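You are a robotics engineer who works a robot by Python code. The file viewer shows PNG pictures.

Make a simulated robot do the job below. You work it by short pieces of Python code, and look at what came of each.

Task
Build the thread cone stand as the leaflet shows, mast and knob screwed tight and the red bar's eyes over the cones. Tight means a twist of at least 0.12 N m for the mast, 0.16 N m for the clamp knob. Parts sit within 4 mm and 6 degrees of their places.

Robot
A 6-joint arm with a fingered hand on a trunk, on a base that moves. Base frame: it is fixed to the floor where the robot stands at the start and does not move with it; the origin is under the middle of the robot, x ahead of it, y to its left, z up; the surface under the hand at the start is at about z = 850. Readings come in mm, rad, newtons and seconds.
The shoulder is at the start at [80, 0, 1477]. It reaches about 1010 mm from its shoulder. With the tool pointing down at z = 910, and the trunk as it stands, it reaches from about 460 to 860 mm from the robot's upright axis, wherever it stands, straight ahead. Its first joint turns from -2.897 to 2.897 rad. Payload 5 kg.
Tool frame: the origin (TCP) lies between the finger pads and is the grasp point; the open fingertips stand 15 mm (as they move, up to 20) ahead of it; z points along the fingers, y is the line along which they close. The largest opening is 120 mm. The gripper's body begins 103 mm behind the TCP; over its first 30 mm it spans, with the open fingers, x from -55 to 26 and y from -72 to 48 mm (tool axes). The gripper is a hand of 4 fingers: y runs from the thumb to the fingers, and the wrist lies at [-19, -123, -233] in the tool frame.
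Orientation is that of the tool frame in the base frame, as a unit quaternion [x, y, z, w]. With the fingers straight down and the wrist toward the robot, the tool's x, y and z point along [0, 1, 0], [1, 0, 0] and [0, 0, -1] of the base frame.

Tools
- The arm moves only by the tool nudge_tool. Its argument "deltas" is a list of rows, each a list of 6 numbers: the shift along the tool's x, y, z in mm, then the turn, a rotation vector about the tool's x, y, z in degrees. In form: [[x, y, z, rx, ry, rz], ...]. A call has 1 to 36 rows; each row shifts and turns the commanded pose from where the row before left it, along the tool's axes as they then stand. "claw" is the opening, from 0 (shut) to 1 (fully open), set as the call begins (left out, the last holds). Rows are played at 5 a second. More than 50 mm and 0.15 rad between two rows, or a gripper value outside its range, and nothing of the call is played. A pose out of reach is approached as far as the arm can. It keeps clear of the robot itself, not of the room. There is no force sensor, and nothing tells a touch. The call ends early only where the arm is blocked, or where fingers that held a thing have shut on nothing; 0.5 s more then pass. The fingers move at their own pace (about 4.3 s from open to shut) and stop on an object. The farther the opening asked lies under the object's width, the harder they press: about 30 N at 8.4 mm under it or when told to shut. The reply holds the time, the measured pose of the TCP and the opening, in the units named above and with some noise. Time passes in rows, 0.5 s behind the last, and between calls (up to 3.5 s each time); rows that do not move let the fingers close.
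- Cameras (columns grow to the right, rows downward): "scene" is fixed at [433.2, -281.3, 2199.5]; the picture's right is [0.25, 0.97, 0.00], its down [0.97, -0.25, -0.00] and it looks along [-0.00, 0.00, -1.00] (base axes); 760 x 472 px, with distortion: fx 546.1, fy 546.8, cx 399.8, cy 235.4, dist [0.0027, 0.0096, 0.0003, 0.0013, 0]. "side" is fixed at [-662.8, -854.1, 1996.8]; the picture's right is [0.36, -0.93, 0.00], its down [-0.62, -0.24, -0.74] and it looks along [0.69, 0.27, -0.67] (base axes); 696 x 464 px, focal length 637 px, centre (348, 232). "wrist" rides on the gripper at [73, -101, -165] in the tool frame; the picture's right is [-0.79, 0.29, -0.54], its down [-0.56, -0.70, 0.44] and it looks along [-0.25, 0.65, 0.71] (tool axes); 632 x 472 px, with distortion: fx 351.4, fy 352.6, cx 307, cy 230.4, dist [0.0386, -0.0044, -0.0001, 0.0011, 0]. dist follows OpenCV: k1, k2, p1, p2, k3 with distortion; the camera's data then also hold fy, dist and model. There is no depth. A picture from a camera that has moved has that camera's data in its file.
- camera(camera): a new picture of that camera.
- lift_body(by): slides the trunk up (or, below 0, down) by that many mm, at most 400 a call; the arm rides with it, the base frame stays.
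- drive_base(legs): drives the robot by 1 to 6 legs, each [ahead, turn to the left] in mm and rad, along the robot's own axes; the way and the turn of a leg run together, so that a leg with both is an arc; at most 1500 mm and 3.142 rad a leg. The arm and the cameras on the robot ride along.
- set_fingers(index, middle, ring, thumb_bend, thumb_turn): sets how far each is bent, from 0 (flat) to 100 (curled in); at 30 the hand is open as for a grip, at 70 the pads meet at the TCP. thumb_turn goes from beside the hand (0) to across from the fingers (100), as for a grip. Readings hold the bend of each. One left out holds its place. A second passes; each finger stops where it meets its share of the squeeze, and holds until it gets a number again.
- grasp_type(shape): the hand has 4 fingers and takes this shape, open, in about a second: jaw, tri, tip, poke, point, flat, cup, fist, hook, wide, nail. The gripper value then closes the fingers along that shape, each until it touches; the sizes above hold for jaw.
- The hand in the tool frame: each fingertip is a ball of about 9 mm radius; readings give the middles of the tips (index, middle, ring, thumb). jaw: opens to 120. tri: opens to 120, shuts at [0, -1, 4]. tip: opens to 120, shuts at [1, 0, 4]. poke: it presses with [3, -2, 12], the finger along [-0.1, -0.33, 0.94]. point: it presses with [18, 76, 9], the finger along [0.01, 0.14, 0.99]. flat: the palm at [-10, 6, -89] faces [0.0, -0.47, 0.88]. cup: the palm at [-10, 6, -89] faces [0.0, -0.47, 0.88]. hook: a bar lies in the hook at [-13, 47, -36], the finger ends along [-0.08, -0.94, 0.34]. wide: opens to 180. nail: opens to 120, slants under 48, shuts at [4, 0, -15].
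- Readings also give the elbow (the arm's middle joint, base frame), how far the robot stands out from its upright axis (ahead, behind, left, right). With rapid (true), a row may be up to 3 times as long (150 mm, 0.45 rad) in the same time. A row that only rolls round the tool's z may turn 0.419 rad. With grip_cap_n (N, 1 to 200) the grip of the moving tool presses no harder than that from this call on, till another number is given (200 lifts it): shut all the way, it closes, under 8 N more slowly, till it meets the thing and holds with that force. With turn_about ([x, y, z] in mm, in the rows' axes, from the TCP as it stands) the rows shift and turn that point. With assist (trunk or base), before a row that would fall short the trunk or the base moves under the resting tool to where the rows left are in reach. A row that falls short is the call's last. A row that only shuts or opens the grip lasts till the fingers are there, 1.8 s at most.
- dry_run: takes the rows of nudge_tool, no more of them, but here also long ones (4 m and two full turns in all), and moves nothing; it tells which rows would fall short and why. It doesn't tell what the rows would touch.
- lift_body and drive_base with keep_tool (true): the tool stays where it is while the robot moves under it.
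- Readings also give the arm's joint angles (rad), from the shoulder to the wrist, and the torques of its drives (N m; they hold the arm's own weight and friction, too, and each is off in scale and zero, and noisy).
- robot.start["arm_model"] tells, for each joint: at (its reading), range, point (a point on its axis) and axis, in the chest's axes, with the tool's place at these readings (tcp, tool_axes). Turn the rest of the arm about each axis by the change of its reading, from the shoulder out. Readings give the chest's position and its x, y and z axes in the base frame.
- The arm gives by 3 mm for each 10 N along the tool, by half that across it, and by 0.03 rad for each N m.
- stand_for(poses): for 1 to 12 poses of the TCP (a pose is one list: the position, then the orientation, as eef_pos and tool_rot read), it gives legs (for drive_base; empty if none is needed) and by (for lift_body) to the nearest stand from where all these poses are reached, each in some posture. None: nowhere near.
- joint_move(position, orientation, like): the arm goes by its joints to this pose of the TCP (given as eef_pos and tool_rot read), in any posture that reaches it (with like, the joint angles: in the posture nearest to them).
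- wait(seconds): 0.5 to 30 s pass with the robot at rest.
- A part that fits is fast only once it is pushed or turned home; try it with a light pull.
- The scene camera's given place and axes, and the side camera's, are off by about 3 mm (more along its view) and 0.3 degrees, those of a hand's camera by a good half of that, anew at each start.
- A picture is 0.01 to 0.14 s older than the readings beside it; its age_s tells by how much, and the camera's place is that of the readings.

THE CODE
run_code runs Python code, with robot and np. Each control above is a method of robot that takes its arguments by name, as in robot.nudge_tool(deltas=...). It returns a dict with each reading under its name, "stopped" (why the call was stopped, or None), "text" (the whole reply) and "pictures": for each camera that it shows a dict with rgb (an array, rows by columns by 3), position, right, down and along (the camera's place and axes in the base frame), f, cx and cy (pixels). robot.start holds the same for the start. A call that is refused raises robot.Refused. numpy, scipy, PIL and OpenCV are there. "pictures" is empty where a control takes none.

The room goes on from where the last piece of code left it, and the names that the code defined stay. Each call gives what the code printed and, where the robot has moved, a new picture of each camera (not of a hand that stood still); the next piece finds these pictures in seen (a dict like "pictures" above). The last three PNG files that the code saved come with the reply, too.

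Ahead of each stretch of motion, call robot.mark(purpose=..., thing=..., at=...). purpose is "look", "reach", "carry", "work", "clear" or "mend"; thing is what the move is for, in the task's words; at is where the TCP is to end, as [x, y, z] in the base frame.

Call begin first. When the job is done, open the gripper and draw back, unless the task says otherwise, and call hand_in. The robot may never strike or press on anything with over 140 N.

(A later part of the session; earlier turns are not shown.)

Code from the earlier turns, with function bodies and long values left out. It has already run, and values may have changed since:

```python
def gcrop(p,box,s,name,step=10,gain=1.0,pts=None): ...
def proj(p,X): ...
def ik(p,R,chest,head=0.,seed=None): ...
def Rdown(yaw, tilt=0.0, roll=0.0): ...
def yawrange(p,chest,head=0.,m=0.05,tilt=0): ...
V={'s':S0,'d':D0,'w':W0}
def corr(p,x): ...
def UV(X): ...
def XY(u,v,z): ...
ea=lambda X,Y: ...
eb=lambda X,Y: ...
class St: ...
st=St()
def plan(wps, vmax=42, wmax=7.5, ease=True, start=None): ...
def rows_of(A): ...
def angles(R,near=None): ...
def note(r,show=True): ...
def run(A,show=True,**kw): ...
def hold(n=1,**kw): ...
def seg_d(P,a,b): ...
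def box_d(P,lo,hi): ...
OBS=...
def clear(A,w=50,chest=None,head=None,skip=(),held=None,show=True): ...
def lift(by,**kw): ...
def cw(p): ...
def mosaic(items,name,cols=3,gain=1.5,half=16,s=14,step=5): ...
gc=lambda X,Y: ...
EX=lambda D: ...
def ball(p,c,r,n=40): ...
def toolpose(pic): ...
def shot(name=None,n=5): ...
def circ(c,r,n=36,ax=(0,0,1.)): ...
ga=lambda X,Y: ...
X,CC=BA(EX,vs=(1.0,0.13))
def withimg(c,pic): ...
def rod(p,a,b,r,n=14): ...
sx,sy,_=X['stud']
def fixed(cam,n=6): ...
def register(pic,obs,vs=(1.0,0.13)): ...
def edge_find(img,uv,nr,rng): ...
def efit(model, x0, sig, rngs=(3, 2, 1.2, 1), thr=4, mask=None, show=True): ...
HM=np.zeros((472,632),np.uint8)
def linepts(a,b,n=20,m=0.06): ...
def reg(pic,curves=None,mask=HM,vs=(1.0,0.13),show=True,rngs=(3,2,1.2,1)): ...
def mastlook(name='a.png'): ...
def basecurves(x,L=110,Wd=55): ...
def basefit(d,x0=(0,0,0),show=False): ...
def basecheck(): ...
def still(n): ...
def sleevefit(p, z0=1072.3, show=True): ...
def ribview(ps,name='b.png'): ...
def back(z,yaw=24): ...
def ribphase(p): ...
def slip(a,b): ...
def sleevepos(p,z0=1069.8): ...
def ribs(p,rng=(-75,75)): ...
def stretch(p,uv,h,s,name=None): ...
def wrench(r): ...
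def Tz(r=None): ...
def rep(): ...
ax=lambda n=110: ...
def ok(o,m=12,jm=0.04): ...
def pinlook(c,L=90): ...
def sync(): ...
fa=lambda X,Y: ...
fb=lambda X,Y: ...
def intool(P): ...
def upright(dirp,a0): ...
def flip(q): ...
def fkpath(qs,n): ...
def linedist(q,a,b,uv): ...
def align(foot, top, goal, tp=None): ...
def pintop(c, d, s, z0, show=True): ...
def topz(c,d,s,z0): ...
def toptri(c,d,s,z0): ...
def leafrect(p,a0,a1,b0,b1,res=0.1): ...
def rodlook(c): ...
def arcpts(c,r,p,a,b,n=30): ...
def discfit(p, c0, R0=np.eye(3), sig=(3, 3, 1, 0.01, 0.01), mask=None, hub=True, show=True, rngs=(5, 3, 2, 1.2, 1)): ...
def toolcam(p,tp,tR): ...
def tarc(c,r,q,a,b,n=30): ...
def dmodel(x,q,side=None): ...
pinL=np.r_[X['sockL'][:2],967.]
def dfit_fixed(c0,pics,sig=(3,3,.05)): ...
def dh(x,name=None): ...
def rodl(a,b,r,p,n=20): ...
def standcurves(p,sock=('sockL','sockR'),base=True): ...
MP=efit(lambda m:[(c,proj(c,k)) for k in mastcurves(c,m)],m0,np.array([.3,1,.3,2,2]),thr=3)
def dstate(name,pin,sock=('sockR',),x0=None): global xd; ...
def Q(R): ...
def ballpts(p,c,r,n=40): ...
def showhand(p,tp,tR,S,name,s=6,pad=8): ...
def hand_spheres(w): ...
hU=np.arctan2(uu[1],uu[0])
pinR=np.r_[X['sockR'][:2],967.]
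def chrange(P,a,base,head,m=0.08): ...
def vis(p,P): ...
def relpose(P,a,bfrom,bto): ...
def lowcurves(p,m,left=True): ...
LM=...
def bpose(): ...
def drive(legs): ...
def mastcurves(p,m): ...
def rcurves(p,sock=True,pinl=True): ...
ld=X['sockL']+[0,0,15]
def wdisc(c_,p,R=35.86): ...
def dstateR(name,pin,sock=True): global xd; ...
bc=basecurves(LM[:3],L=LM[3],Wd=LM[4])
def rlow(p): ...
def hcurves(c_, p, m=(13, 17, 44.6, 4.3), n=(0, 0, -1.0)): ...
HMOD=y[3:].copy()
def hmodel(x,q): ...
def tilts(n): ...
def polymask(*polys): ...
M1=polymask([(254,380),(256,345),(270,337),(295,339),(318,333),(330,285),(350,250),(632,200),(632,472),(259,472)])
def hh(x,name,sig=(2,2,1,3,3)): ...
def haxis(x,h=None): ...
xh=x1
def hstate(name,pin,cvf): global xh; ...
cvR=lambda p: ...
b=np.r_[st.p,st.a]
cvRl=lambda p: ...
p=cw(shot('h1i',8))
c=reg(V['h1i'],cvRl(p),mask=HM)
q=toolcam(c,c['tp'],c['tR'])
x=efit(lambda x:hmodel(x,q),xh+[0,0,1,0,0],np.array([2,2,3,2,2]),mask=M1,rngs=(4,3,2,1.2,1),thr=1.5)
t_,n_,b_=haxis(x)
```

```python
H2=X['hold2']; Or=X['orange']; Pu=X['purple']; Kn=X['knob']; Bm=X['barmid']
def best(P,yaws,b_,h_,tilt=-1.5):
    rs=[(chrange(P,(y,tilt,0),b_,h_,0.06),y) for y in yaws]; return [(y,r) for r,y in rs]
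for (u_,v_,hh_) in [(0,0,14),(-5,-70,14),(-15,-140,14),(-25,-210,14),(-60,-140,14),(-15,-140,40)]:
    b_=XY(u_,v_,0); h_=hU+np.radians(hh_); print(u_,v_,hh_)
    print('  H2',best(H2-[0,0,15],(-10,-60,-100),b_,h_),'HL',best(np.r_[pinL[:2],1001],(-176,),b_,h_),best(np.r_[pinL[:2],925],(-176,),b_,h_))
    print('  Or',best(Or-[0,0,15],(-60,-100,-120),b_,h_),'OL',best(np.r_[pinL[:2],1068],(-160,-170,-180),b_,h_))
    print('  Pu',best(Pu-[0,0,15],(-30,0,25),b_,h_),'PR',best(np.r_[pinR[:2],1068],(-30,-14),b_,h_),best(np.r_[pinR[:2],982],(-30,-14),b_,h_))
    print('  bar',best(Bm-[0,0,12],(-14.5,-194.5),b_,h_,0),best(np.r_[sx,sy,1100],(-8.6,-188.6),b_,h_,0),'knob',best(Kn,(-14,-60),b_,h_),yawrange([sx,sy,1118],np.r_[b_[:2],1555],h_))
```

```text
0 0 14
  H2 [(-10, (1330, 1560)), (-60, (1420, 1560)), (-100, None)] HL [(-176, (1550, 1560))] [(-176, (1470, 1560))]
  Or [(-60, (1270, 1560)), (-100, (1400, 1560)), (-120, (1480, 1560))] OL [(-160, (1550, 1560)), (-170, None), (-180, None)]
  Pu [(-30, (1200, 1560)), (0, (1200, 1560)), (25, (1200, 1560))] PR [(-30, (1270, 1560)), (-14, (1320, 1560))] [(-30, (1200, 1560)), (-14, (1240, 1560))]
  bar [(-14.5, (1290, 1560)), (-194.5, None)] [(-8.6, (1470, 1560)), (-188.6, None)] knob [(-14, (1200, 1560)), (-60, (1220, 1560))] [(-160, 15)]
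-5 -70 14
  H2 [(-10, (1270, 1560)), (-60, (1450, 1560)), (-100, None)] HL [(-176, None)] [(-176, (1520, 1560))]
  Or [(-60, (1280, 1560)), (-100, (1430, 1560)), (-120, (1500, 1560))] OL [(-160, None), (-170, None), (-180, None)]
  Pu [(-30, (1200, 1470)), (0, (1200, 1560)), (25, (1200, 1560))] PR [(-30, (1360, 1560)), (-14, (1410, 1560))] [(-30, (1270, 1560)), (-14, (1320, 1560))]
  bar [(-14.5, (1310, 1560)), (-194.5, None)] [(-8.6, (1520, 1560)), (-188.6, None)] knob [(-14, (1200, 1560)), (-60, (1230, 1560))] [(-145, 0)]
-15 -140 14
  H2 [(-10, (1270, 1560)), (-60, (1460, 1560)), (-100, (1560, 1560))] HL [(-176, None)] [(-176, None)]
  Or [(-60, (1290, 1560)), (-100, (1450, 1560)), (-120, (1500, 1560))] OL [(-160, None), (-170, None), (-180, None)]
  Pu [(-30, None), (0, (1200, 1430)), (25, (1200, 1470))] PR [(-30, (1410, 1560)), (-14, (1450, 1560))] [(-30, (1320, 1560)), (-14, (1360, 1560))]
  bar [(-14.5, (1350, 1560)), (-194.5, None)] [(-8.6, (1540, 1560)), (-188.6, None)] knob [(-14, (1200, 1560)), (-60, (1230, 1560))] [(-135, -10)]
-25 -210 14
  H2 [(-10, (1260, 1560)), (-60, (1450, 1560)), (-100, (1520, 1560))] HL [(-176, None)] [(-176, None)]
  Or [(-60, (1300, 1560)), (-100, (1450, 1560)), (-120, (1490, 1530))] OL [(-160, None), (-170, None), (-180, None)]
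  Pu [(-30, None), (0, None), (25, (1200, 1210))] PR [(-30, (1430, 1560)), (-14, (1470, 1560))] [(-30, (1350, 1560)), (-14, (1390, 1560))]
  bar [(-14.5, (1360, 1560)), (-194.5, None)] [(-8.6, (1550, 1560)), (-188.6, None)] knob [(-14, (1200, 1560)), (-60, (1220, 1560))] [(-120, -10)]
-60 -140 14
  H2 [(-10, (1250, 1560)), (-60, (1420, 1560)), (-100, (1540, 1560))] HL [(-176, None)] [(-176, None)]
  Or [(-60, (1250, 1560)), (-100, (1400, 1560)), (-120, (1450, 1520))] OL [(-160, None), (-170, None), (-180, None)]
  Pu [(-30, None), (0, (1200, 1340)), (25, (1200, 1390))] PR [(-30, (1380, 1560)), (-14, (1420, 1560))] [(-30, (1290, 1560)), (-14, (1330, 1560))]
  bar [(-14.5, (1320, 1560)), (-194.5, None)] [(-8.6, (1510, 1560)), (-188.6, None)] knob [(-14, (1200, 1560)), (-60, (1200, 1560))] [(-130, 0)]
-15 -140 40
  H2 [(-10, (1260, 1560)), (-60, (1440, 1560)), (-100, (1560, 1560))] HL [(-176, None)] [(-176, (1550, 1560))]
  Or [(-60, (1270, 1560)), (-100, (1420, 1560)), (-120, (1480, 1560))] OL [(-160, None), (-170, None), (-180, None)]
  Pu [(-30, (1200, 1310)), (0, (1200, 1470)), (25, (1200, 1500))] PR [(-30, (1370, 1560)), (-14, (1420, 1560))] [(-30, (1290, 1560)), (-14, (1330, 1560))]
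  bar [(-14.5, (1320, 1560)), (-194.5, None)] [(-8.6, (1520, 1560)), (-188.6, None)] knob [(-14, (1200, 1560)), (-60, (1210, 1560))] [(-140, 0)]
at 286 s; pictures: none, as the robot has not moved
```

```python
for (u_,v_,hh_) in [(0,20,25),(0,45,25),(0,70,25),(-30,45,25),(0,100,25)]:
    b_=XY(u_,v_,0); h_=hU+np.radians(hh_); print(u_,v_,hh_)
    print('  H2',best(H2-[0,0,15],(-10,-60,-80),b_,h_),'HL',best(np.r_[pinL[:2],1001],(-176,-186),b_,h_),best(np.r_[pinL[:2],925],(-176,-186),b_,h_))
    print('  Or',best(Or-[0,0,15],(-60,-100,-120),b_,h_),'OL',best(np.r_[pinL[:2],1060],(-170,-180,-190),b_,h_),best(np.r_[pinL[:2],975],(-170,-180,-190),b_,h_))
    print('  Pu',best(Pu-[0,0,15],(-30,0,25),b_,h_),'PR',best(np.r_[pinR[:2],1060],(-30,-14),b_,h_),best(np.r_[pinR[:2],975],(-30,-14),b_,h_))
    print('  bar',best(Bm-[0,0,12],(-14.5,-194.5),b_,h_,0),best(np.r_[sx,sy,1100],(-8.6,-188.6),b_,h_,0),'knob',best(Kn,(-14,-60),b_,h_),yawrange([sx,sy,1118],np.r_[b_[:2],1555],h_))
```

```text
0 20 25
  H2 [(-10, (1340, 1560)), (-60, (1400, 1560)), (-80, (1490, 1560))] HL [(-176, (1520, 1560)), (-186, (1540, 1560))] [(-176, (1440, 1560)), (-186, (1470, 1560))]
  Or [(-60, (1260, 1560)), (-100, (1380, 1560)), (-120, (1460, 1560))] OL [(-170, (1560, 1560)), (-180, None), (-190, None)] [(-170, (1470, 1560)), (-180, (1500, 1560)), (-190, (1520, 1560))]
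  Pu [(-30, (1200, 1560)), (0, (1200, 1560)), (25, (1200, 1560))] PR [(-30, (1200, 1560)), (-14, (1220, 1560))] [(-30, (1200, 1550)), (-14, (1200, 1480))]
  bar [(-14.5, (1290, 1560)), (-194.5, None)] [(-8.6, (1430, 1560)), (-188.6, None)] knob [(-14, (1200, 1560)), (-60, (1200, 1560))] [(-175, 30)]
0 45 25
  H2 [(-10, (1350, 1560)), (-60, (1380, 1560)), (-80, (1480, 1560))] HL [(-176, (1490, 1560)), (-186, (1520, 1560))] [(-176, (1420, 1560)), (-186, (1440, 1540))]
  Or [(-60, (1250, 1560)), (-100, (1360, 1560)), (-120, (1440, 1560))] OL [(-170, (1530, 1560)), (-180, (1560, 1560)), (-190, None)] [(-170, (1450, 1560)), (-180, (1480, 1560)), (-190, (1500, 1560))]
  Pu [(-30, (1220, 1560)), (0, (1200, 1560)), (25, (1200, 1560))] PR [(-30, (1200, 1560)), (-14, (1200, 1490))] [(-30, (1200, 1500)), (-14, (1200, 1400))]
  bar [(-14.5, (1290, 1560)), (-194.5, (1560, 1560))] [(-8.6, (1390, 1560)), (-188.6, (1530, 1560))] knob [(-14, (1200, 1560)), (-60, (1200, 1560))] [(-195, 15), (165, 180)]
0 70 25
  H2 [(-10, (1360, 1560)), (-60, (1360, 1560)), (-80, (1460, 1560))] HL [(-176, (1460, 1560)), (-186, (1490, 1560))] [(-176, (1390, 1540)), (-186, (1410, 1500))]
  Or [(-60, (1240, 1560)), (-100, (1350, 1560)), (-120, (1430, 1560))] OL [(-170, (1500, 1560)), (-180, (1530, 1560)), (-190, (1550, 1560))] [(-170, (1420, 1560)), (-180, (1450, 1560)), (-190, (1470, 1540))]
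  Pu [(-30, (1230, 1560)), (0, (1200, 1560)), (25, (1200, 1560))] PR [(-30, (1200, 1520)), (-14, (1220, 1360))] [(-30, (1200, 1440)), (-14, (1200, 1270))]
  bar [(-14.5, (1300, 1560)), (-194.5, (1550, 1560))] [(-8.6, (1340, 1560)), (-188.6, (1480, 1530))] knob [(-14, (1200, 1560)), (-60, (1200, 1560))] [(-185, 0), (175, 180)]
-30 45 25
  H2 [(-10, (1320, 1560)), (-60, (1370, 1560)), (-80, (1460, 1560))] HL [(-176, (1490, 1560)), (-186, (1510, 1560))] [(-176, (1410, 1550)), (-186, (1430, 1510))]
  Or [(-60, (1220, 1560)), (-100, (1340, 1560)), (-120, (1420, 1560))] OL [(-170, (1530, 1560)), (-180, (1550, 1560)), (-190, None)] [(-170, (1440, 1560)), (-180, (1470, 1560)), (-190, (1480, 1540))]
  Pu [(-30, (1200, 1560)), (0, (1200, 1560)), (25, (1200, 1560))] PR [(-30, (1200, 1560)), (-14, (1200, 1470))] [(-30, (1200, 1490)), (-14, (1200, 1380))]
  bar [(-14.5, (1280, 1560)), (-194.5, (1560, 1560))] [(-8.6, (1360, 1560)), (-188.6, (1510, 1550))] knob [(-14, (1200, 1560)), (-60, (1200, 1560))] [(-190, 10), (170, 180)]
0 100 25
  H2 [(-10, (1360, 1560)), (-60, (1340, 1560)), (-80, (1430, 1560))] HL [(-176, (1430, 1560)), (-186, (1450, 1530))] [(-176, (1350, 1500)), (-186, (1370, 1450))]
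  Or [(-60, (1230, 1560)), (-100, (1330, 1560)), (-120, (1410, 1560))] OL [(-170, (1470, 1560)), (-180, (1500, 1560)), (-190, (1510, 1560))] [(-170, (1380, 1560)), (-180, (1410, 1530)), (-190, (1420, 1480))]
  Pu [(-30, (1250, 1560)), (0, (1200, 1560)), (25, (1200, 1560))] PR [(-30, (1200, 1410)), (-14, None)] [(-30, (1200, 1320)), (-14, None)]
  bar [(-14.5, (1290, 1560)), (-194.5, (1540, 1560))] [(-8.6, (1200, 1520)), (-188.6, (1380, 1390))] knob [(-14, (1200, 1560)), (-60, (1200, 1560))] [(-175, -10)]
at 286 s; pictures: none, as the robot has not moved
```

```python
A=plan([(st.p+[0,0,28],st.a),(st.p+[0,-3,53],(-16,-1.5,0))],vmax=22,wmax=4); o=clear(A,46); assert ok(o,8)
run(A)
robot.mark(purpose='reach',thing='second cone holder',at=(H2-[0,0,15]).round(0).tolist())
lift(170)
assert st.last['eef_pos'][2]>1140
B2=XY(0,32,0); hB2=hU+np.radians(25)
d=B2[:2]-bpose()[:2]; th=np.arctan2(d[1],d[0]); print(np.degrees(th-hU))
bt=drive([[0,(th-st.head)*1.002]])
```

```text
6 rows {'jm': (0.16, 4, 4), 'table': (68.11, 0, 3), 'mast': (16.89, 1, 12), 'sleeve': (11.39, 1, 12), 'pin2': (18.67, 2, 3), 'stud': (26.88, 1, 15)}
t 287.0 stop None pos [169.7, -672.9, 978.0] err [ 1.4  3.2 -1.1] ang [-16.1  -1.8  -0.2] w 45.7 bend [54.0, 54.0, 95.0, 55.0, 100.0] chest [-318.9, -781.6, 1385.9] 
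   tips [[10.5, 33.3, 5.6], [-11.5, 32.9, 4.9], [-33.2, -7.6, -66.9], [0.2, -34.1, 3.9]] tq [-0.62, 11.89, -0.52, 9.49, -1.01, 1.22, -0.12]
t 289.7 stop None pos [172.1, -674.7, 1146.4] err [ 3.8  1.4 -2.7] ang [-16.1  -1.9  -0.3] w 45.7 bend [54.0, 54.0, 95.0, 55.0, 100.0] chest [-318.3, -781.8, 1556.8] 
   tips [[10.5, 33.3, 5.6], [-11.5, 32.9, 4.9], [-33.2, -7.6, -66.9], [0.2, -34.1, 3.9]] tq [-0.51, 11.9, -1.01, 9.27, -0.98, 1.24, -0.15]
82.67341454377551
t 293.7 stop None pos [-281.7, -281.8, 1148.0] err [-1.6  3.5 -1.1] ang [57.1 -1.8 -0.3] w 45.7 bend [54.0, 54.0, 95.0, 55.0, 100.0] chest [-318.7, -781.8, 1556.8] 
   tips [[10.5, 33.3, 5.6], [-11.5, 32.9, 4.9], [-33.2, -7.6, -66.9], [0.2, -34.1, 3.9]] tq [-0.56, 11.37, -1.02, 9.46, -0.83, 1.29, -0.05]
base [-318.7   -781.8      1.203] [-112. -837.    0.] 83.5 [-319.4, -782.3, 1.202]
at 294 s; pictures: scene, wrist, side
```

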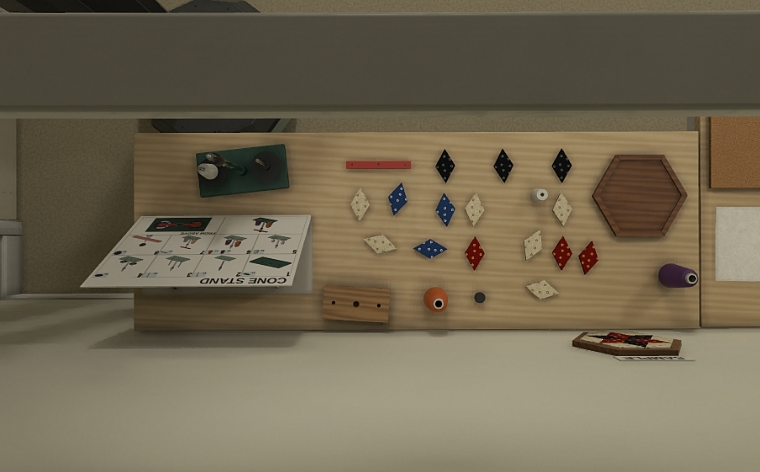

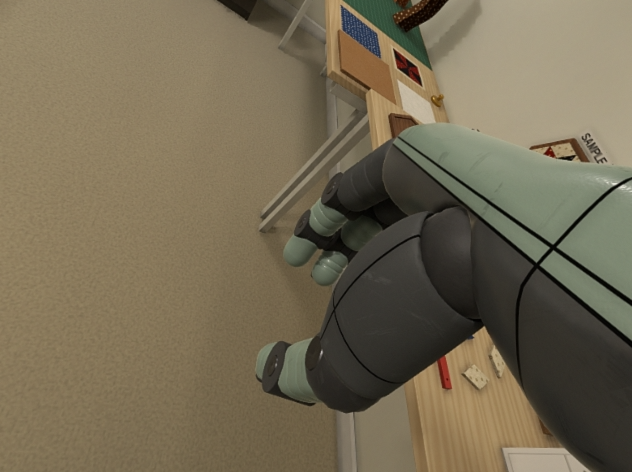

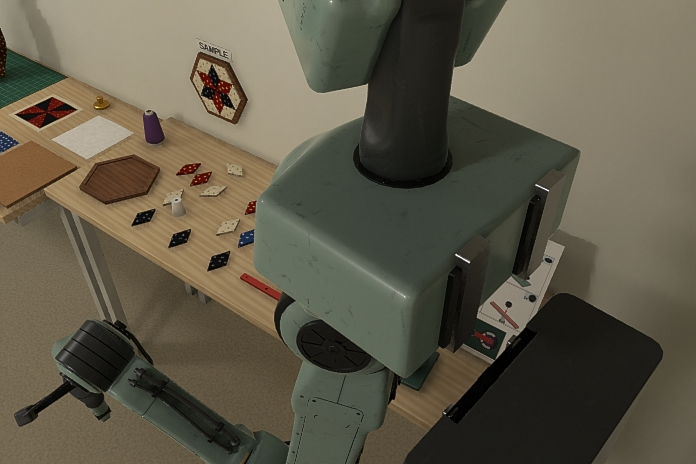

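```python
d=B2[:2]-bpose()[:2]; th=np.arctan2(d[1],d[0]); e=th-st.head
bt=drive([[np.linalg.norm(d)*0.993,2*e]])
vb=UV(np.r_[bt[:2],0])[1]; want=32+80*np.sin(np.radians(25))
hh_=np.clip(np.degrees(np.arcsin(np.clip((want-vb)/80,-1,1))),10,30); print(hh_)
bt=drive([[0,hU+np.radians(hh_)-st.head]])
```

```text
t 298.9 stop None pos [59.1, 524.9, 1146.7] err [-0.8  3.  -2.4] ang [55.3 -1.8 -0.3] w 45.7 bend [54.0, 54.0, 95.0, 55.0, 100.0] chest [5.9, 26.8, 1556.3] 
   tips [[10.5, 33.3, 5.6], [-11.5, 32.9, 4.9], [-33.2, -7.6, -66.9], [0.2, -34.1, 3.9]] tq [-1.15, 11.2, -1.43, 9.3, -1.0, 1.4, -0.06]
base [ 5.9   26.8    1.172] [-1. 27.  0.] 81.7 [7.5, 27.7, 1.178]
28.67457280620919
t 302.1 stop None pos [440.1, 279.2, 1147.1] err [ 1.6  4.1 -2. ] ang [ 1.3 -1.9 -0.4] w 45.7 bend [54.0, 54.0, 95.0, 55.0, 100.0] chest [6.6, 27.2, 1556.6] 
   tips [[10.5, 33.3, 5.6], [-11.5, 32.9, 4.9], [-33.2, -7.6, -66.9], [0.2, -34.1, 3.9]] tq [-0.95, 11.46, -0.64, 9.04, -1.0, 1.25, -0.12]
base [ 6.6   27.2    0.231] [-0. 28.  0.] 27.8 [8.5, 24.5, 0.23]
at 302 s; pictures: scene, wrist, side
```

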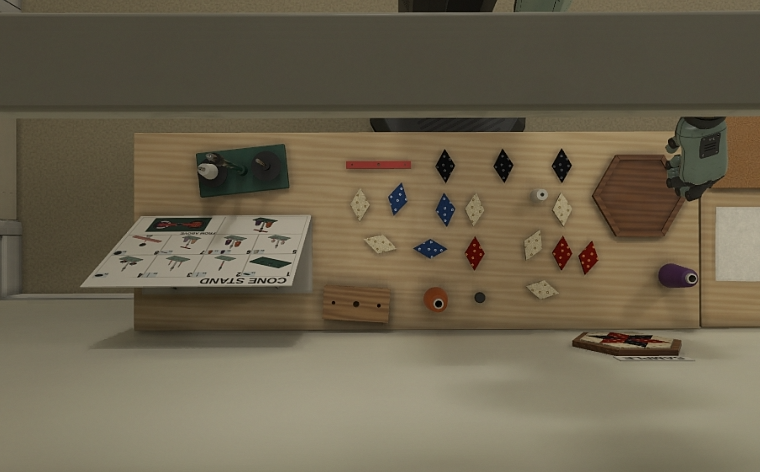

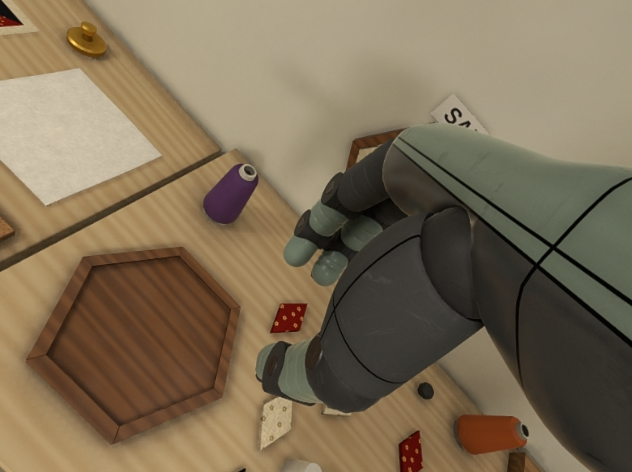

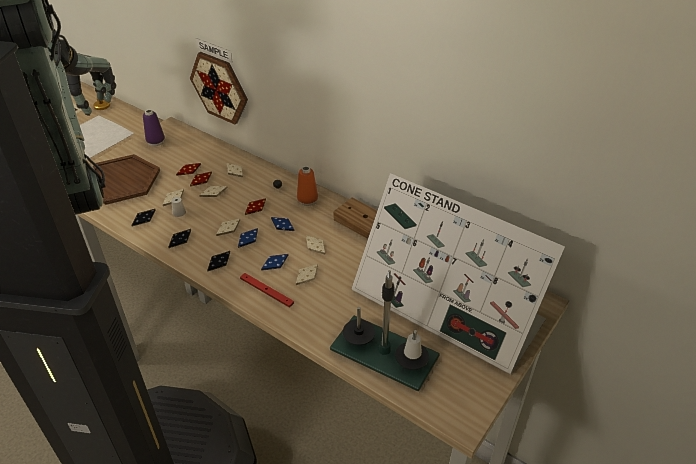

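```python
H2=X['hold2']+[0.15,-0.3,0.15]
aH=np.array([-42,-1.5,0.]); RH=Rdown(*aH)
gH=H2-[0,0,19]-RH@[0,0,4]-[1.2,2.5,-1]
A=plan([(gH+[12,75,130],(-25,-1.5,0)),(gH+[0,0,36],aH)],vmax=44)
o=clear(A,46); assert ok(o,8,0.05)
run(A)
p=cw(shot('h2a',8)); q=toolcam(p,st.tp,st.tR)
xh=np.r_[intool(H2),tilts(st.tR.T@[0,0,-1.])]; print(xh)
xh=efit(lambda x:hmodel(x,q),xh,np.array([3,3,1,.15,.15]),mask=M1,rngs=(5,3,2,1.2,1),thr=1.5)
gcrop(p,(200,250,340,410),6,'/tmp/w.png',step=20,gain=1.5,pts=np.vstack([m[1] for m in hmodel(xh,q)]))
```

```text
9 rows {'jm': (0.19, 0, 2), 'table': (52.62, 8, 0), 'hold2': (18.54, 8, 3)}
t 304.1 stop None pos [433.5, 99.8, 940.6] err [ 9.1 22.7 22.8] ang [-37.3  -2.    0.2] w 45.8 bend [54.0, 54.0, 95.0, 55.0, 100.0] chest [6.6, 27.5, 1556.6] 
   tips [[10.5, 33.3, 5.6], [-11.5, 32.9, 4.9], [-33.2, -7.6, -66.9], [0.2, -34.1, 3.9]] tq [-0.94, 5.09, -1.17, 10.5, -1.59, 0.57, 0.07]
tool [432.4 100.4 943. ] [-37.36  -1.77   0.16] off [ 8.  23.3 25.2]
[-20.798   5.822  47.364   1.773  -0.156]
fit [-19.96   5.03  46.64   1.86  -0.22] sd [0.19 0.25 0.48 0.12 0.12] n 81 med 0.07
at 304 s; pictures: scene, wrist, side, w.png
```

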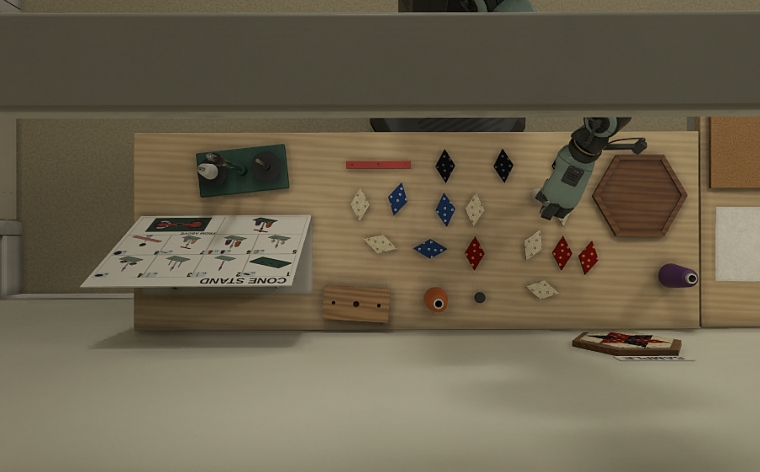

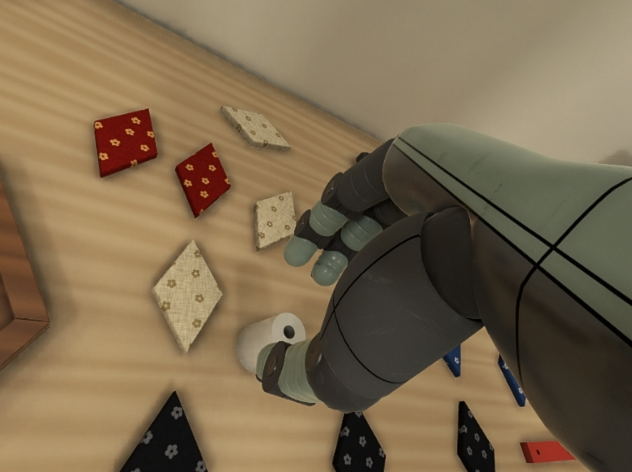

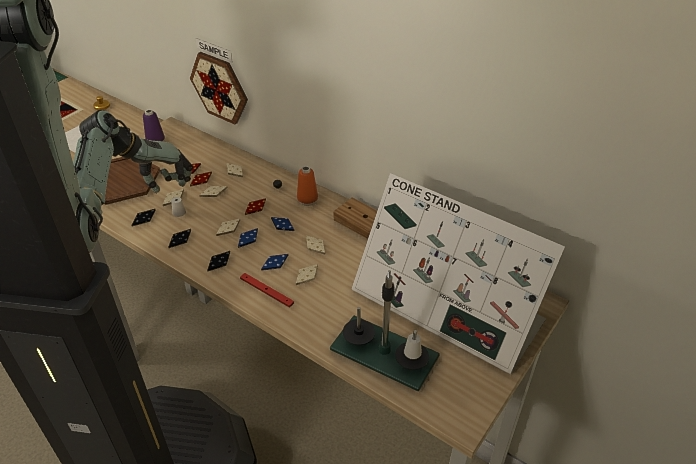

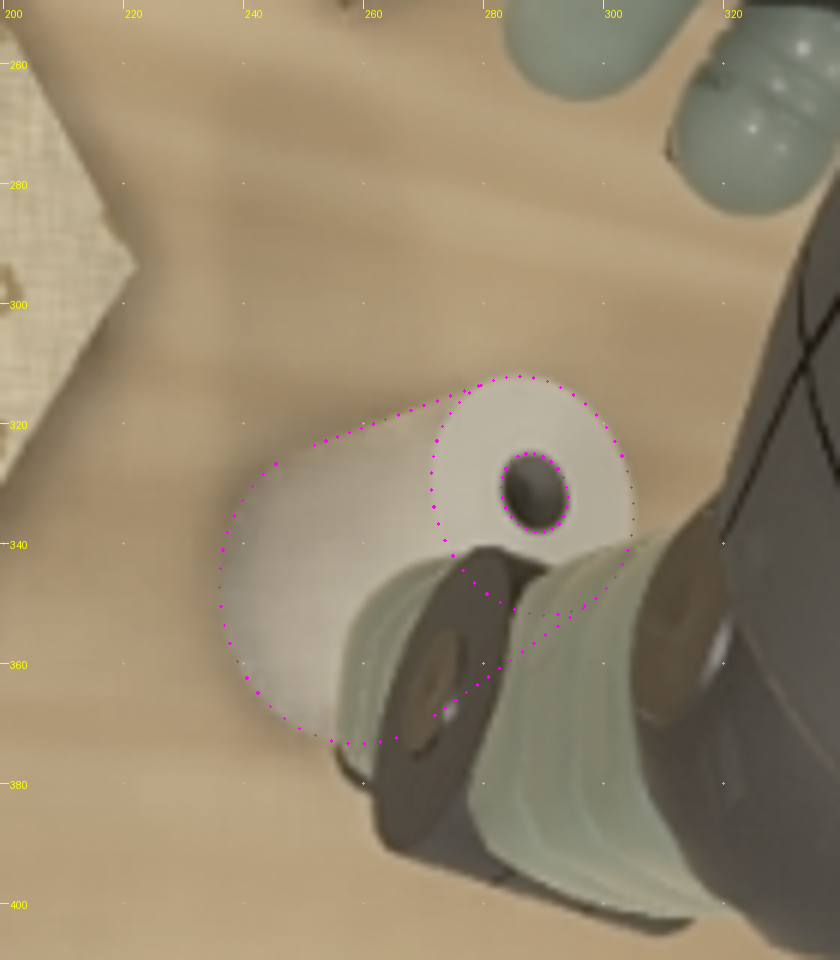

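```python
print(st.last['text']); print(A.round(1))
```

```text
clock: 304.1
eef_pos: [433.5, 99.8, 940.6]
tool_rot: [0.896, 0.444, 0.009, 0.015]
gripper_width: 45.8
shape: tri
bend: [54.0, 54.0, 95.0, 55.0, 100.0]
fingertips: [[10.5, 33.3, 5.6], [-11.5, 32.9, 4.9], [-33.2, -7.6, -66.9], [0.2, -34.1, 3.9]]
joint angles: [-0.236, -0.297, 0.0, 2.025, -0.606, -1.419, 1.119]
joint torques: [-0.94, 5.09, -1.17, 10.5, -1.59, 0.57, 0.07]
elbow: [9.3, 10.0, 1154.9]
out of reach, approached as far as the arm can: row 8 (row 8: the arm would meet the robot's body; short by 21.0 mm and 0.052 rad)
joints allow a turn about the tool's z of: [0.873, 0.0]
trunk travel left (down, up): [-835.0, 5.0]
robot x, y, heading: [8.5, 24.5, 0.232]
stands out: [489.0, 296.0, 338.0, 338.0]
chest position: [6.6, 27.5, 1556.6]
chest axes: [[0.9732, 0.23, -0.0001], [-0.23, 0.9732, -0.0001], [0.0, 0.0002, 1.0]]
[[ 438.5  261.2 1134.3   -1.4   -1.5    0. ]
 [ 438.3  233.5 1104.4   -7.3   -1.5    0. ]
 [ 437.9  206.2 1074.2  -13.1   -1.5    0. ]
 [ 437.2  179.3 1043.6  -19.    -1.5    0. ]
 [ 436.4  152.9 1012.7  -24.8   -1.5    0. ]
 [ 434.3  126.9  981.4  -30.6   -1.5    0. ]
 [ 429.9  101.7  949.8  -36.3   -1.5    0. ]
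 [ 426.1   84.4  927.4  -40.3   -1.5    0. ]
 [ 424.4   77.1  917.8  -42.    -1.5    0. ]]
at 304 s; pictures: none, as the robot has not moved
```

```python
_run=run
def run(A,show=True,**kw):
    r=_run(A,show,**kw)
    if 'out of reach' in r['text']: print(r['text']); raise RuntimeError('short')
    return r
def dry(A):
    t=robot.dry_run(deltas=rows_of(A))['text']; print(t); return 'every row is in reach' in t
sync()
print(robot.dry_run(deltas=[[0,0,0,0,0,0]])['text']); print((np.array(st.last['fingertips'])@st.R.T+st.p).round(1))
H2w=st.tp+st.tR@xh[:3]; print(H2w)
for yw in (-42,-55,-65,-75,-85):
    for z in (918,881):
        q_,pts=ik(np.r_[H2w[:2],z],Rdown(yw,-1.5,0),st.chest,st.head); print(yw,z,q_.round(2))
```

```text
tool [432.4 100.4 943. ] [-37.36  -1.77   0.16] off [ 8.  23.3 25.2]
[432.965 100.085 941.799] [-37.319  -1.886   0.159]
every row is in reach
fingertips at the last pose, as now bent (base frame): [[464.0, 88.0, 939.0], [451.0, 71.0, 939.0], [403.0, 80.0, 1008.0], [405.0, 120.0, 938.0]]
[[ 466.    88.2  937.3]
 [ 452.3   70.9  938. ]
 [ 404.9   79.5 1008.3]
 [ 406.1  120.8  936.8]]
[425.538  80.676 896.479]
-42 918 [-0.2  -0.31  0.    1.96 -0.62 -1.39  1.19]
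-42 881 [-0.2  -0.3   0.    1.85 -0.63 -1.3   1.26]
-55 918 [-0.24 -0.24  0.    1.91 -0.66 -1.57  1.4 ]
-55 881 [-0.24 -0.23  0.    1.8  -0.67 -1.48  1.47]
-65 918 [-0.26 -0.19  0.    1.86 -0.68 -1.69  1.54]
-65 881 [-0.26 -0.18  0.    1.75 -0.67 -1.6   1.61]
-75 918 [-0.26 -0.13  0.    1.81 -0.67 -1.8   1.68]
-75 881 [-0.26 -0.13  0.    1.7  -0.66 -1.72  1.75]
-85 918 [-0.25 -0.08  0.    1.76 -0.65 -1.9   1.81]
-85 881 [-0.25 -0.07  0.    1.65 -0.63 -1.81  1.88]
at 304 s; pictures: scene, wrist, side
```

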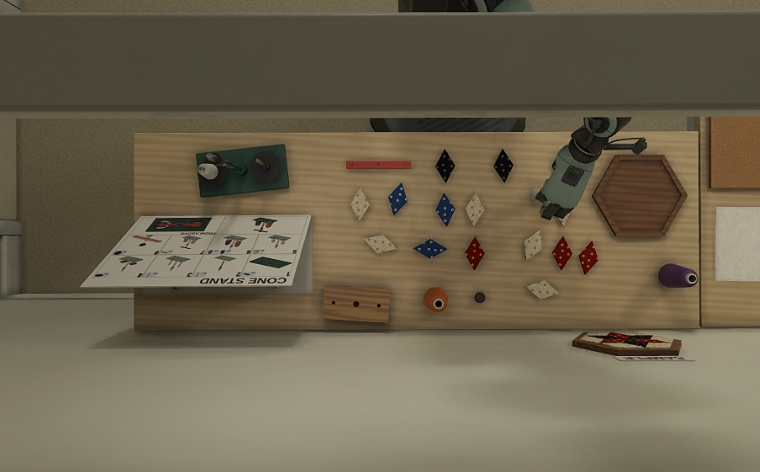

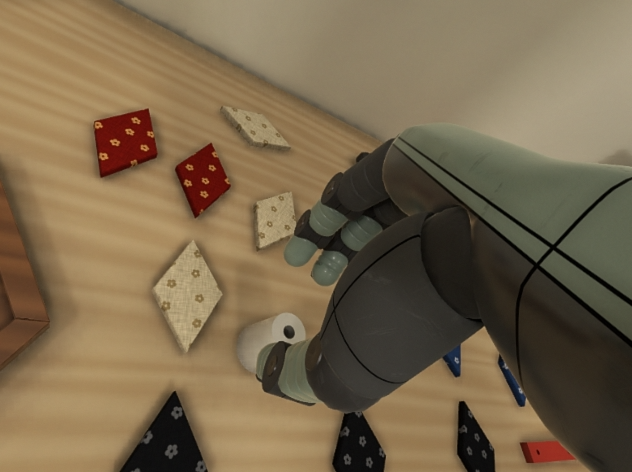

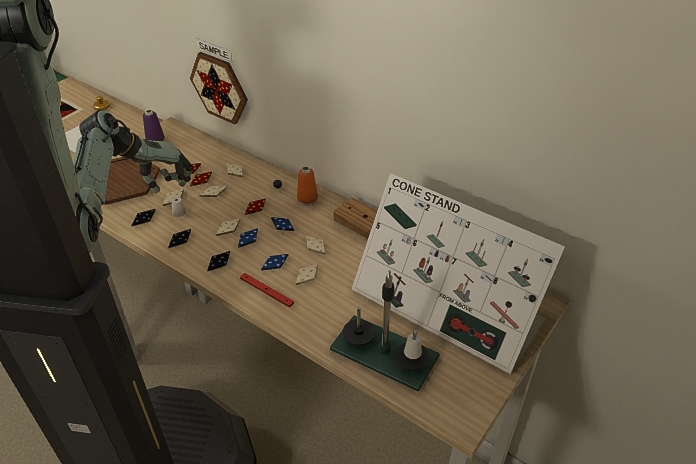

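```python
st.p=st.p+[-1.4,-0.1,0.8]
aH=np.array([-60,-1.5,0.]); RH=Rdown(*aH)
gH=(H2w+H2)/2-[0,0,19]-RH@[0,-0.5,4]-[1.2,0.5,0]
A=plan([(gH+[1,2,34],(-54,-1.6,0)),(gH,aH)],vmax=16,wmax=6.5); o=clear(A,46,skip=('hold2',)); assert ok(o,8) and dry(A)
run(A)
p=cw(shot('h2b',8)); q=toolcam(p,st.tp,st.tR)
xh=np.r_[intool(H2w),tilts(st.tR.T@[0,0,-1.])]; print(xh)
xh=efit(lambda x:hmodel(x,q),xh,np.array([3,3,1,.15,.15]),mask=M1,rngs=(5,3,2,1.2,1),thr=1.5)
gcrop(p,(220,230,360,390),6,'/tmp/w.png',step=20,gain=1.5,pts=np.vstack([m[1] for m in hmodel(xh,q)]))
t_,n_,b_=haxis(xh); ctr=t_+n_*(4-t_[2])/n_[2]; print(ctr)
```

```text
7 rows {'jm': (0.45, 3, 4), 'table': (15.98, 6, 0)}
every row is in reach
fingertips at the last pose, as now bent (base frame): [[450.0, 56.0, 877.0], [431.0, 45.0, 877.0], [391.0, 71.0, 947.0], [407.0, 108.0, 876.0]]
t 305.9 stop None pos [423.2, 78.9, 882.1] err [-1.4 -0.4  1. ] ang [-60.   -1.4  -0. ] w 45.8 bend [54.0, 54.0, 95.0, 55.0, 100.0] chest [6.4, 27.2, 1556.6] 
   tips [[10.5, 33.3, 5.6], [-11.5, 32.9, 4.9], [-33.2, -7.6, -66.9], [0.2, -34.1, 3.9]] tq [-0.63, 6.94, -0.92, 10.22, -1.68, 0.31, -0.06]
tool [423.8  78.  881.3] [-60.02  -1.42  -0.08] off [-0.8 -1.3  0.2]
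[  2.861  -1.061 -15.168   1.418   0.083]
fit [  2.67  -0.61 -14.56   1.43   0.02] sd [0.11 0.17 0.26 0.11 0.1 ] n 99 med 0.09
[ 2.671 -1.079  4.   ]
at 306 s; pictures: scene, wrist, side, w.png
```

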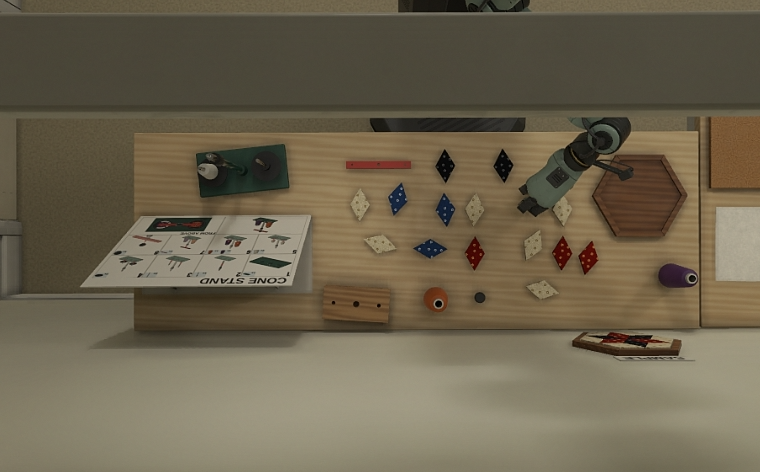

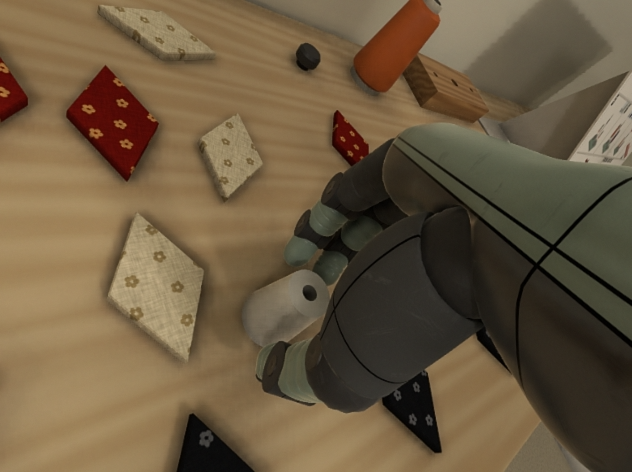

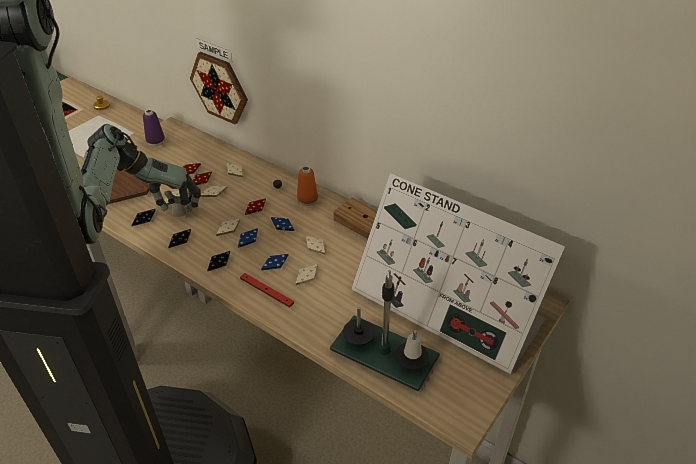

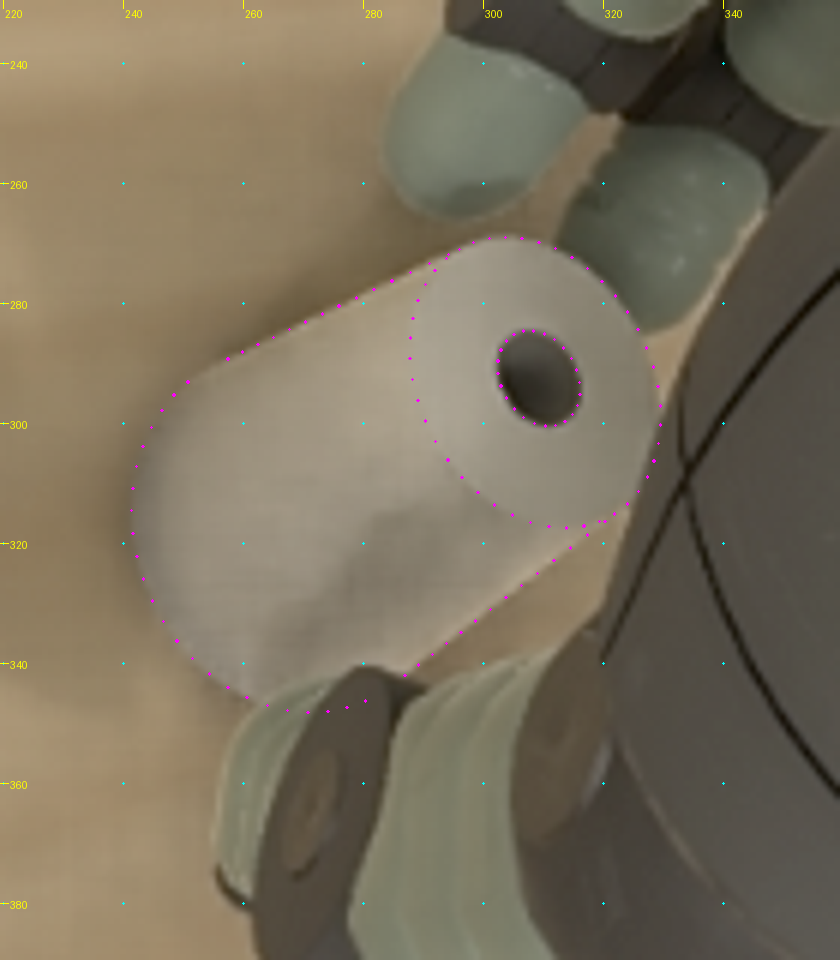

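```python
b=np.r_[st.p+st.R@[2.5,0,0],st.a]
run(np.tile(b,(7,1)),claw=0,grip_cap_n=8)
xh=hh(xh+[-2.7,-0.7,0,0,0],'h2c')
t_,n_,b_=haxis(xh); heldH=np.array([np.r_[t_+n_*h,r] for h,r in ((10,15),(28,18))])
del OBS['hold2']; OBS['holdR']=(X['sockR']+[0,0,30],X['sockR']+[0,0,48],17)
pL=pinL+[-.27,.98,.2]
aP=upright(n_,(-177,-1.5,0)); goal=pL+[0,0,5]-Rdown(*aP)@b_-[0,0.5,0]
A=plan([(st.p+[3,-5,35],st.a+[-2,0,0]),(XY(440,-40,960),(-88,-1.5,0)),(XY(405,-290,997),(-128,-1.5,0)),(XY(340,-420,1003),(-160,-1.5,0)),(goal,aP)],vmax=44,wmax=7.5)
o=clear(A,22,held=heldH); dry(A)
```

```text
t 307.7 stop None pos [426.3, 79.4, 881.5] err [-0.5 -1.1  0.4] ang [-60.3  -1.4  -0.1] w 18.6 bend [64.0, 64.0, 98.0, 61.0, 100.0] chest [6.4, 27.2, 1556.6] 
   tips [[11.4, 16.4, 6.1], [-10.8, 17.8, 5.3], [-33.7, -7.6, -71.0], [-1.4, -24.4, 3.5]] tq [-0.24, 6.4, -1.16, 10.04, -1.57, 0.16, -0.2]
tool [427.3  79.7 882.6] [-60.37  -1.43  -0.01] off [ 0.5 -0.8  1.4]
fit [ -0.24  -1.21 -13.88   1.81  -0.62] sd [0.16 0.26 0.39 0.17 0.16] n 82 med 0.08
21 rows {'jm': (0.17, 18, 4), 'table': (17.72, 0, 24), 'mast': (30.24, 20, 12), 'sleeve': (31.7, 20, 22), 'pin1': (2.97, 20, 24), 'stud': (32.25, 20, 12)}
every row is in reach
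fingertips at the last pose, as now bent (base frame): [[167.0, -556.0, 1000.0], [165.0, -533.0, 1001.0], [192.0, -509.0, 1076.0], [207.0, -541.0, 1001.0]]
at 308 s; pictures: scene, wrist, side, w.png
```

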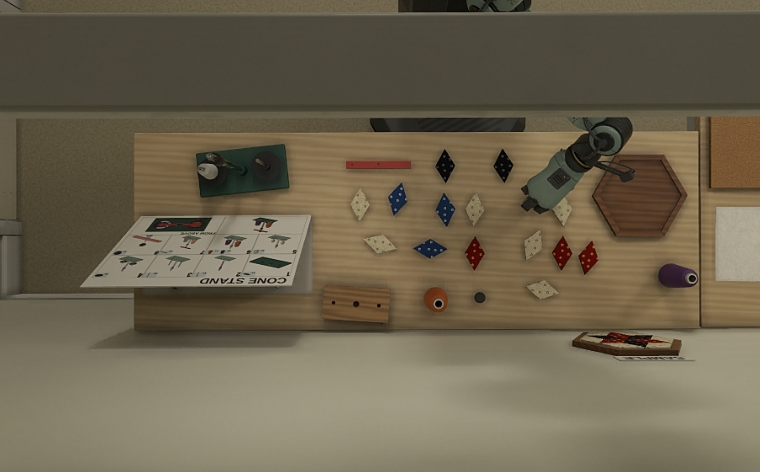

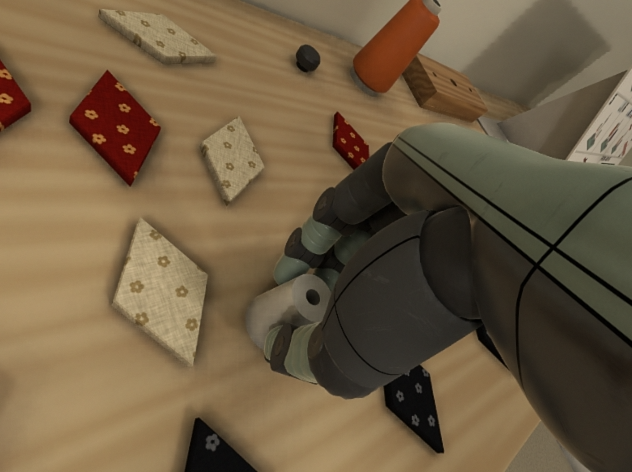

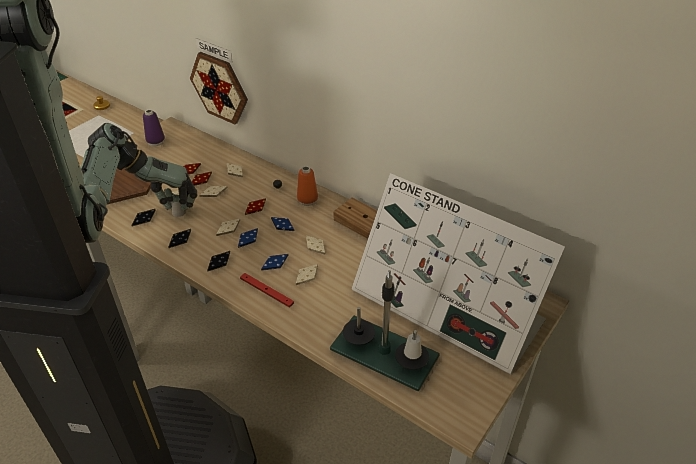

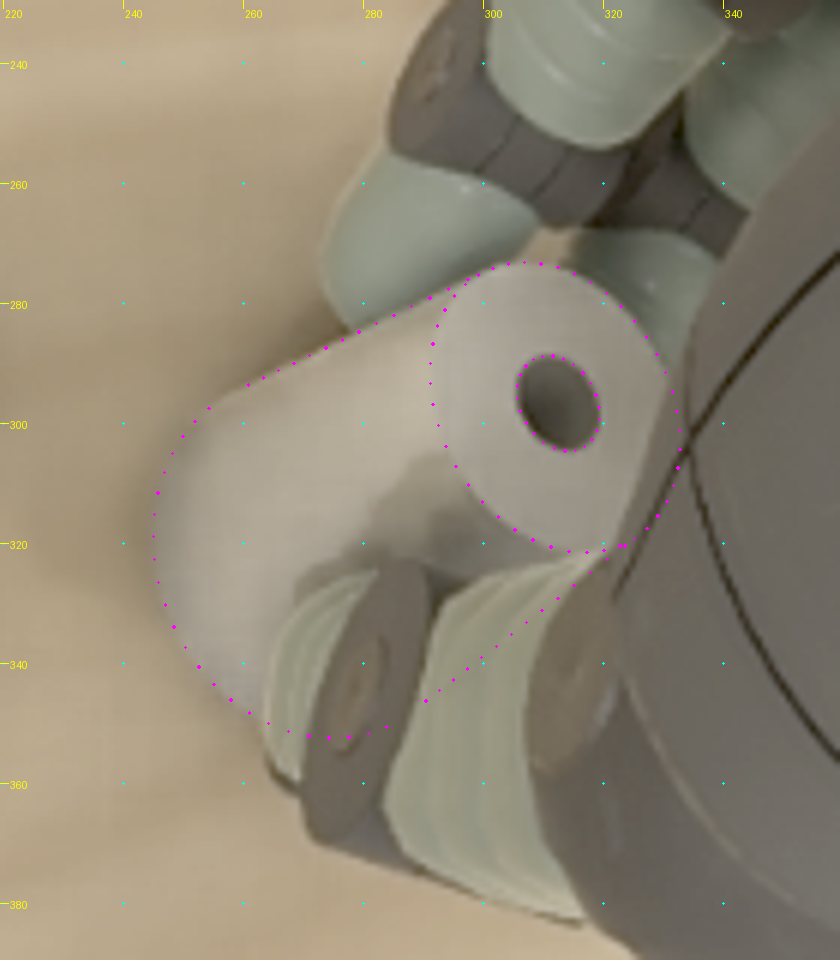

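```python
goal=goal+[0,0,2]
A=plan([(st.p+[3,-5,35],st.a+[-2,0,0]),(XY(440,-40,960),(-88,-1.5,0)),(XY(405,-290,999),(-128,-1.5,0)),(XY(340,-420,1008),(-160,-1.5,0)),(goal,aP)],vmax=44,wmax=7.5)
robot.mark(purpose='carry',thing='second cone holder',at=[188,-544.6,929])
run(A)
cvL=lambda p:mastcurves(p,MP)+[bc['near'][10:26],bc['right'][:14],arcpts(np.array([sx,sy,LM[7]]),LM[6],p,-80,80)]
c,top,bot=hstate('h2d',pL,cvL)
y=efit(lambda y:[(c,proj(c,k)) for k in hcurves(X['sockR']+[0,0,60]+y,c,HMOD)[1:]],np.zeros(3),np.array([1,1,3.]),thr=2)
y=efit(lambda y:[(c,proj(c,k)) for k in wdisc(ld+y,c)],np.zeros(3),np.array([1,1,3.]),thr=2,mask=HM)
```

```text
t 312.3 stop None pos [183.4, -542.9, 1008.7] err [-2.7  1.7  3.6] ang [-177.4   -2.     0.5] w 19.2 bend [64.0, 65.0, 100.0, 62.0, 100.0] chest [6.6, 26.9, 1556.6] 
   tips [[10.0, 17.3, 4.4], [-12.3, 17.4, 4.9], [-33.6, -4.8, -78.1], [-0.7, -24.2, 3.9]] tq [-0.31, 24.94, -0.41, 10.1, -1.61, -0.07, -0.07]
tool [ 184.5 -544.7 1007.5] [-177.4    -2.05    0.41] off [-1.7 -0.1  2.3]
fit [ -0.25  -1.44 -14.02   1.53  -0.94] sd [0.16 0.26 0.39 0.18 0.16] n 82 med 0.12
fit [ 1.62 -0.96  0.63  0.01 -0.01  0.11] sd [0.19 0.19 0.21 0.07 0.06 0.08] n 174 med 0.13
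   tool [ 182.91 -543.98 1008.35] [-177.47   -2.08    0.5 ]
top [-2.93  0.14 55.1 ] bot [-3.37  0.47 10.34]
fit [ 0.18 -1.11  1.58] sd [0.18 0.11 0.36] n 95 med 0.09
fit [-0.99  0.12  1.37] sd [0.15 0.09 0.41] n 107 med 0.28
at 312 s; pictures: scene, wrist, side, w.png, w1.png
```

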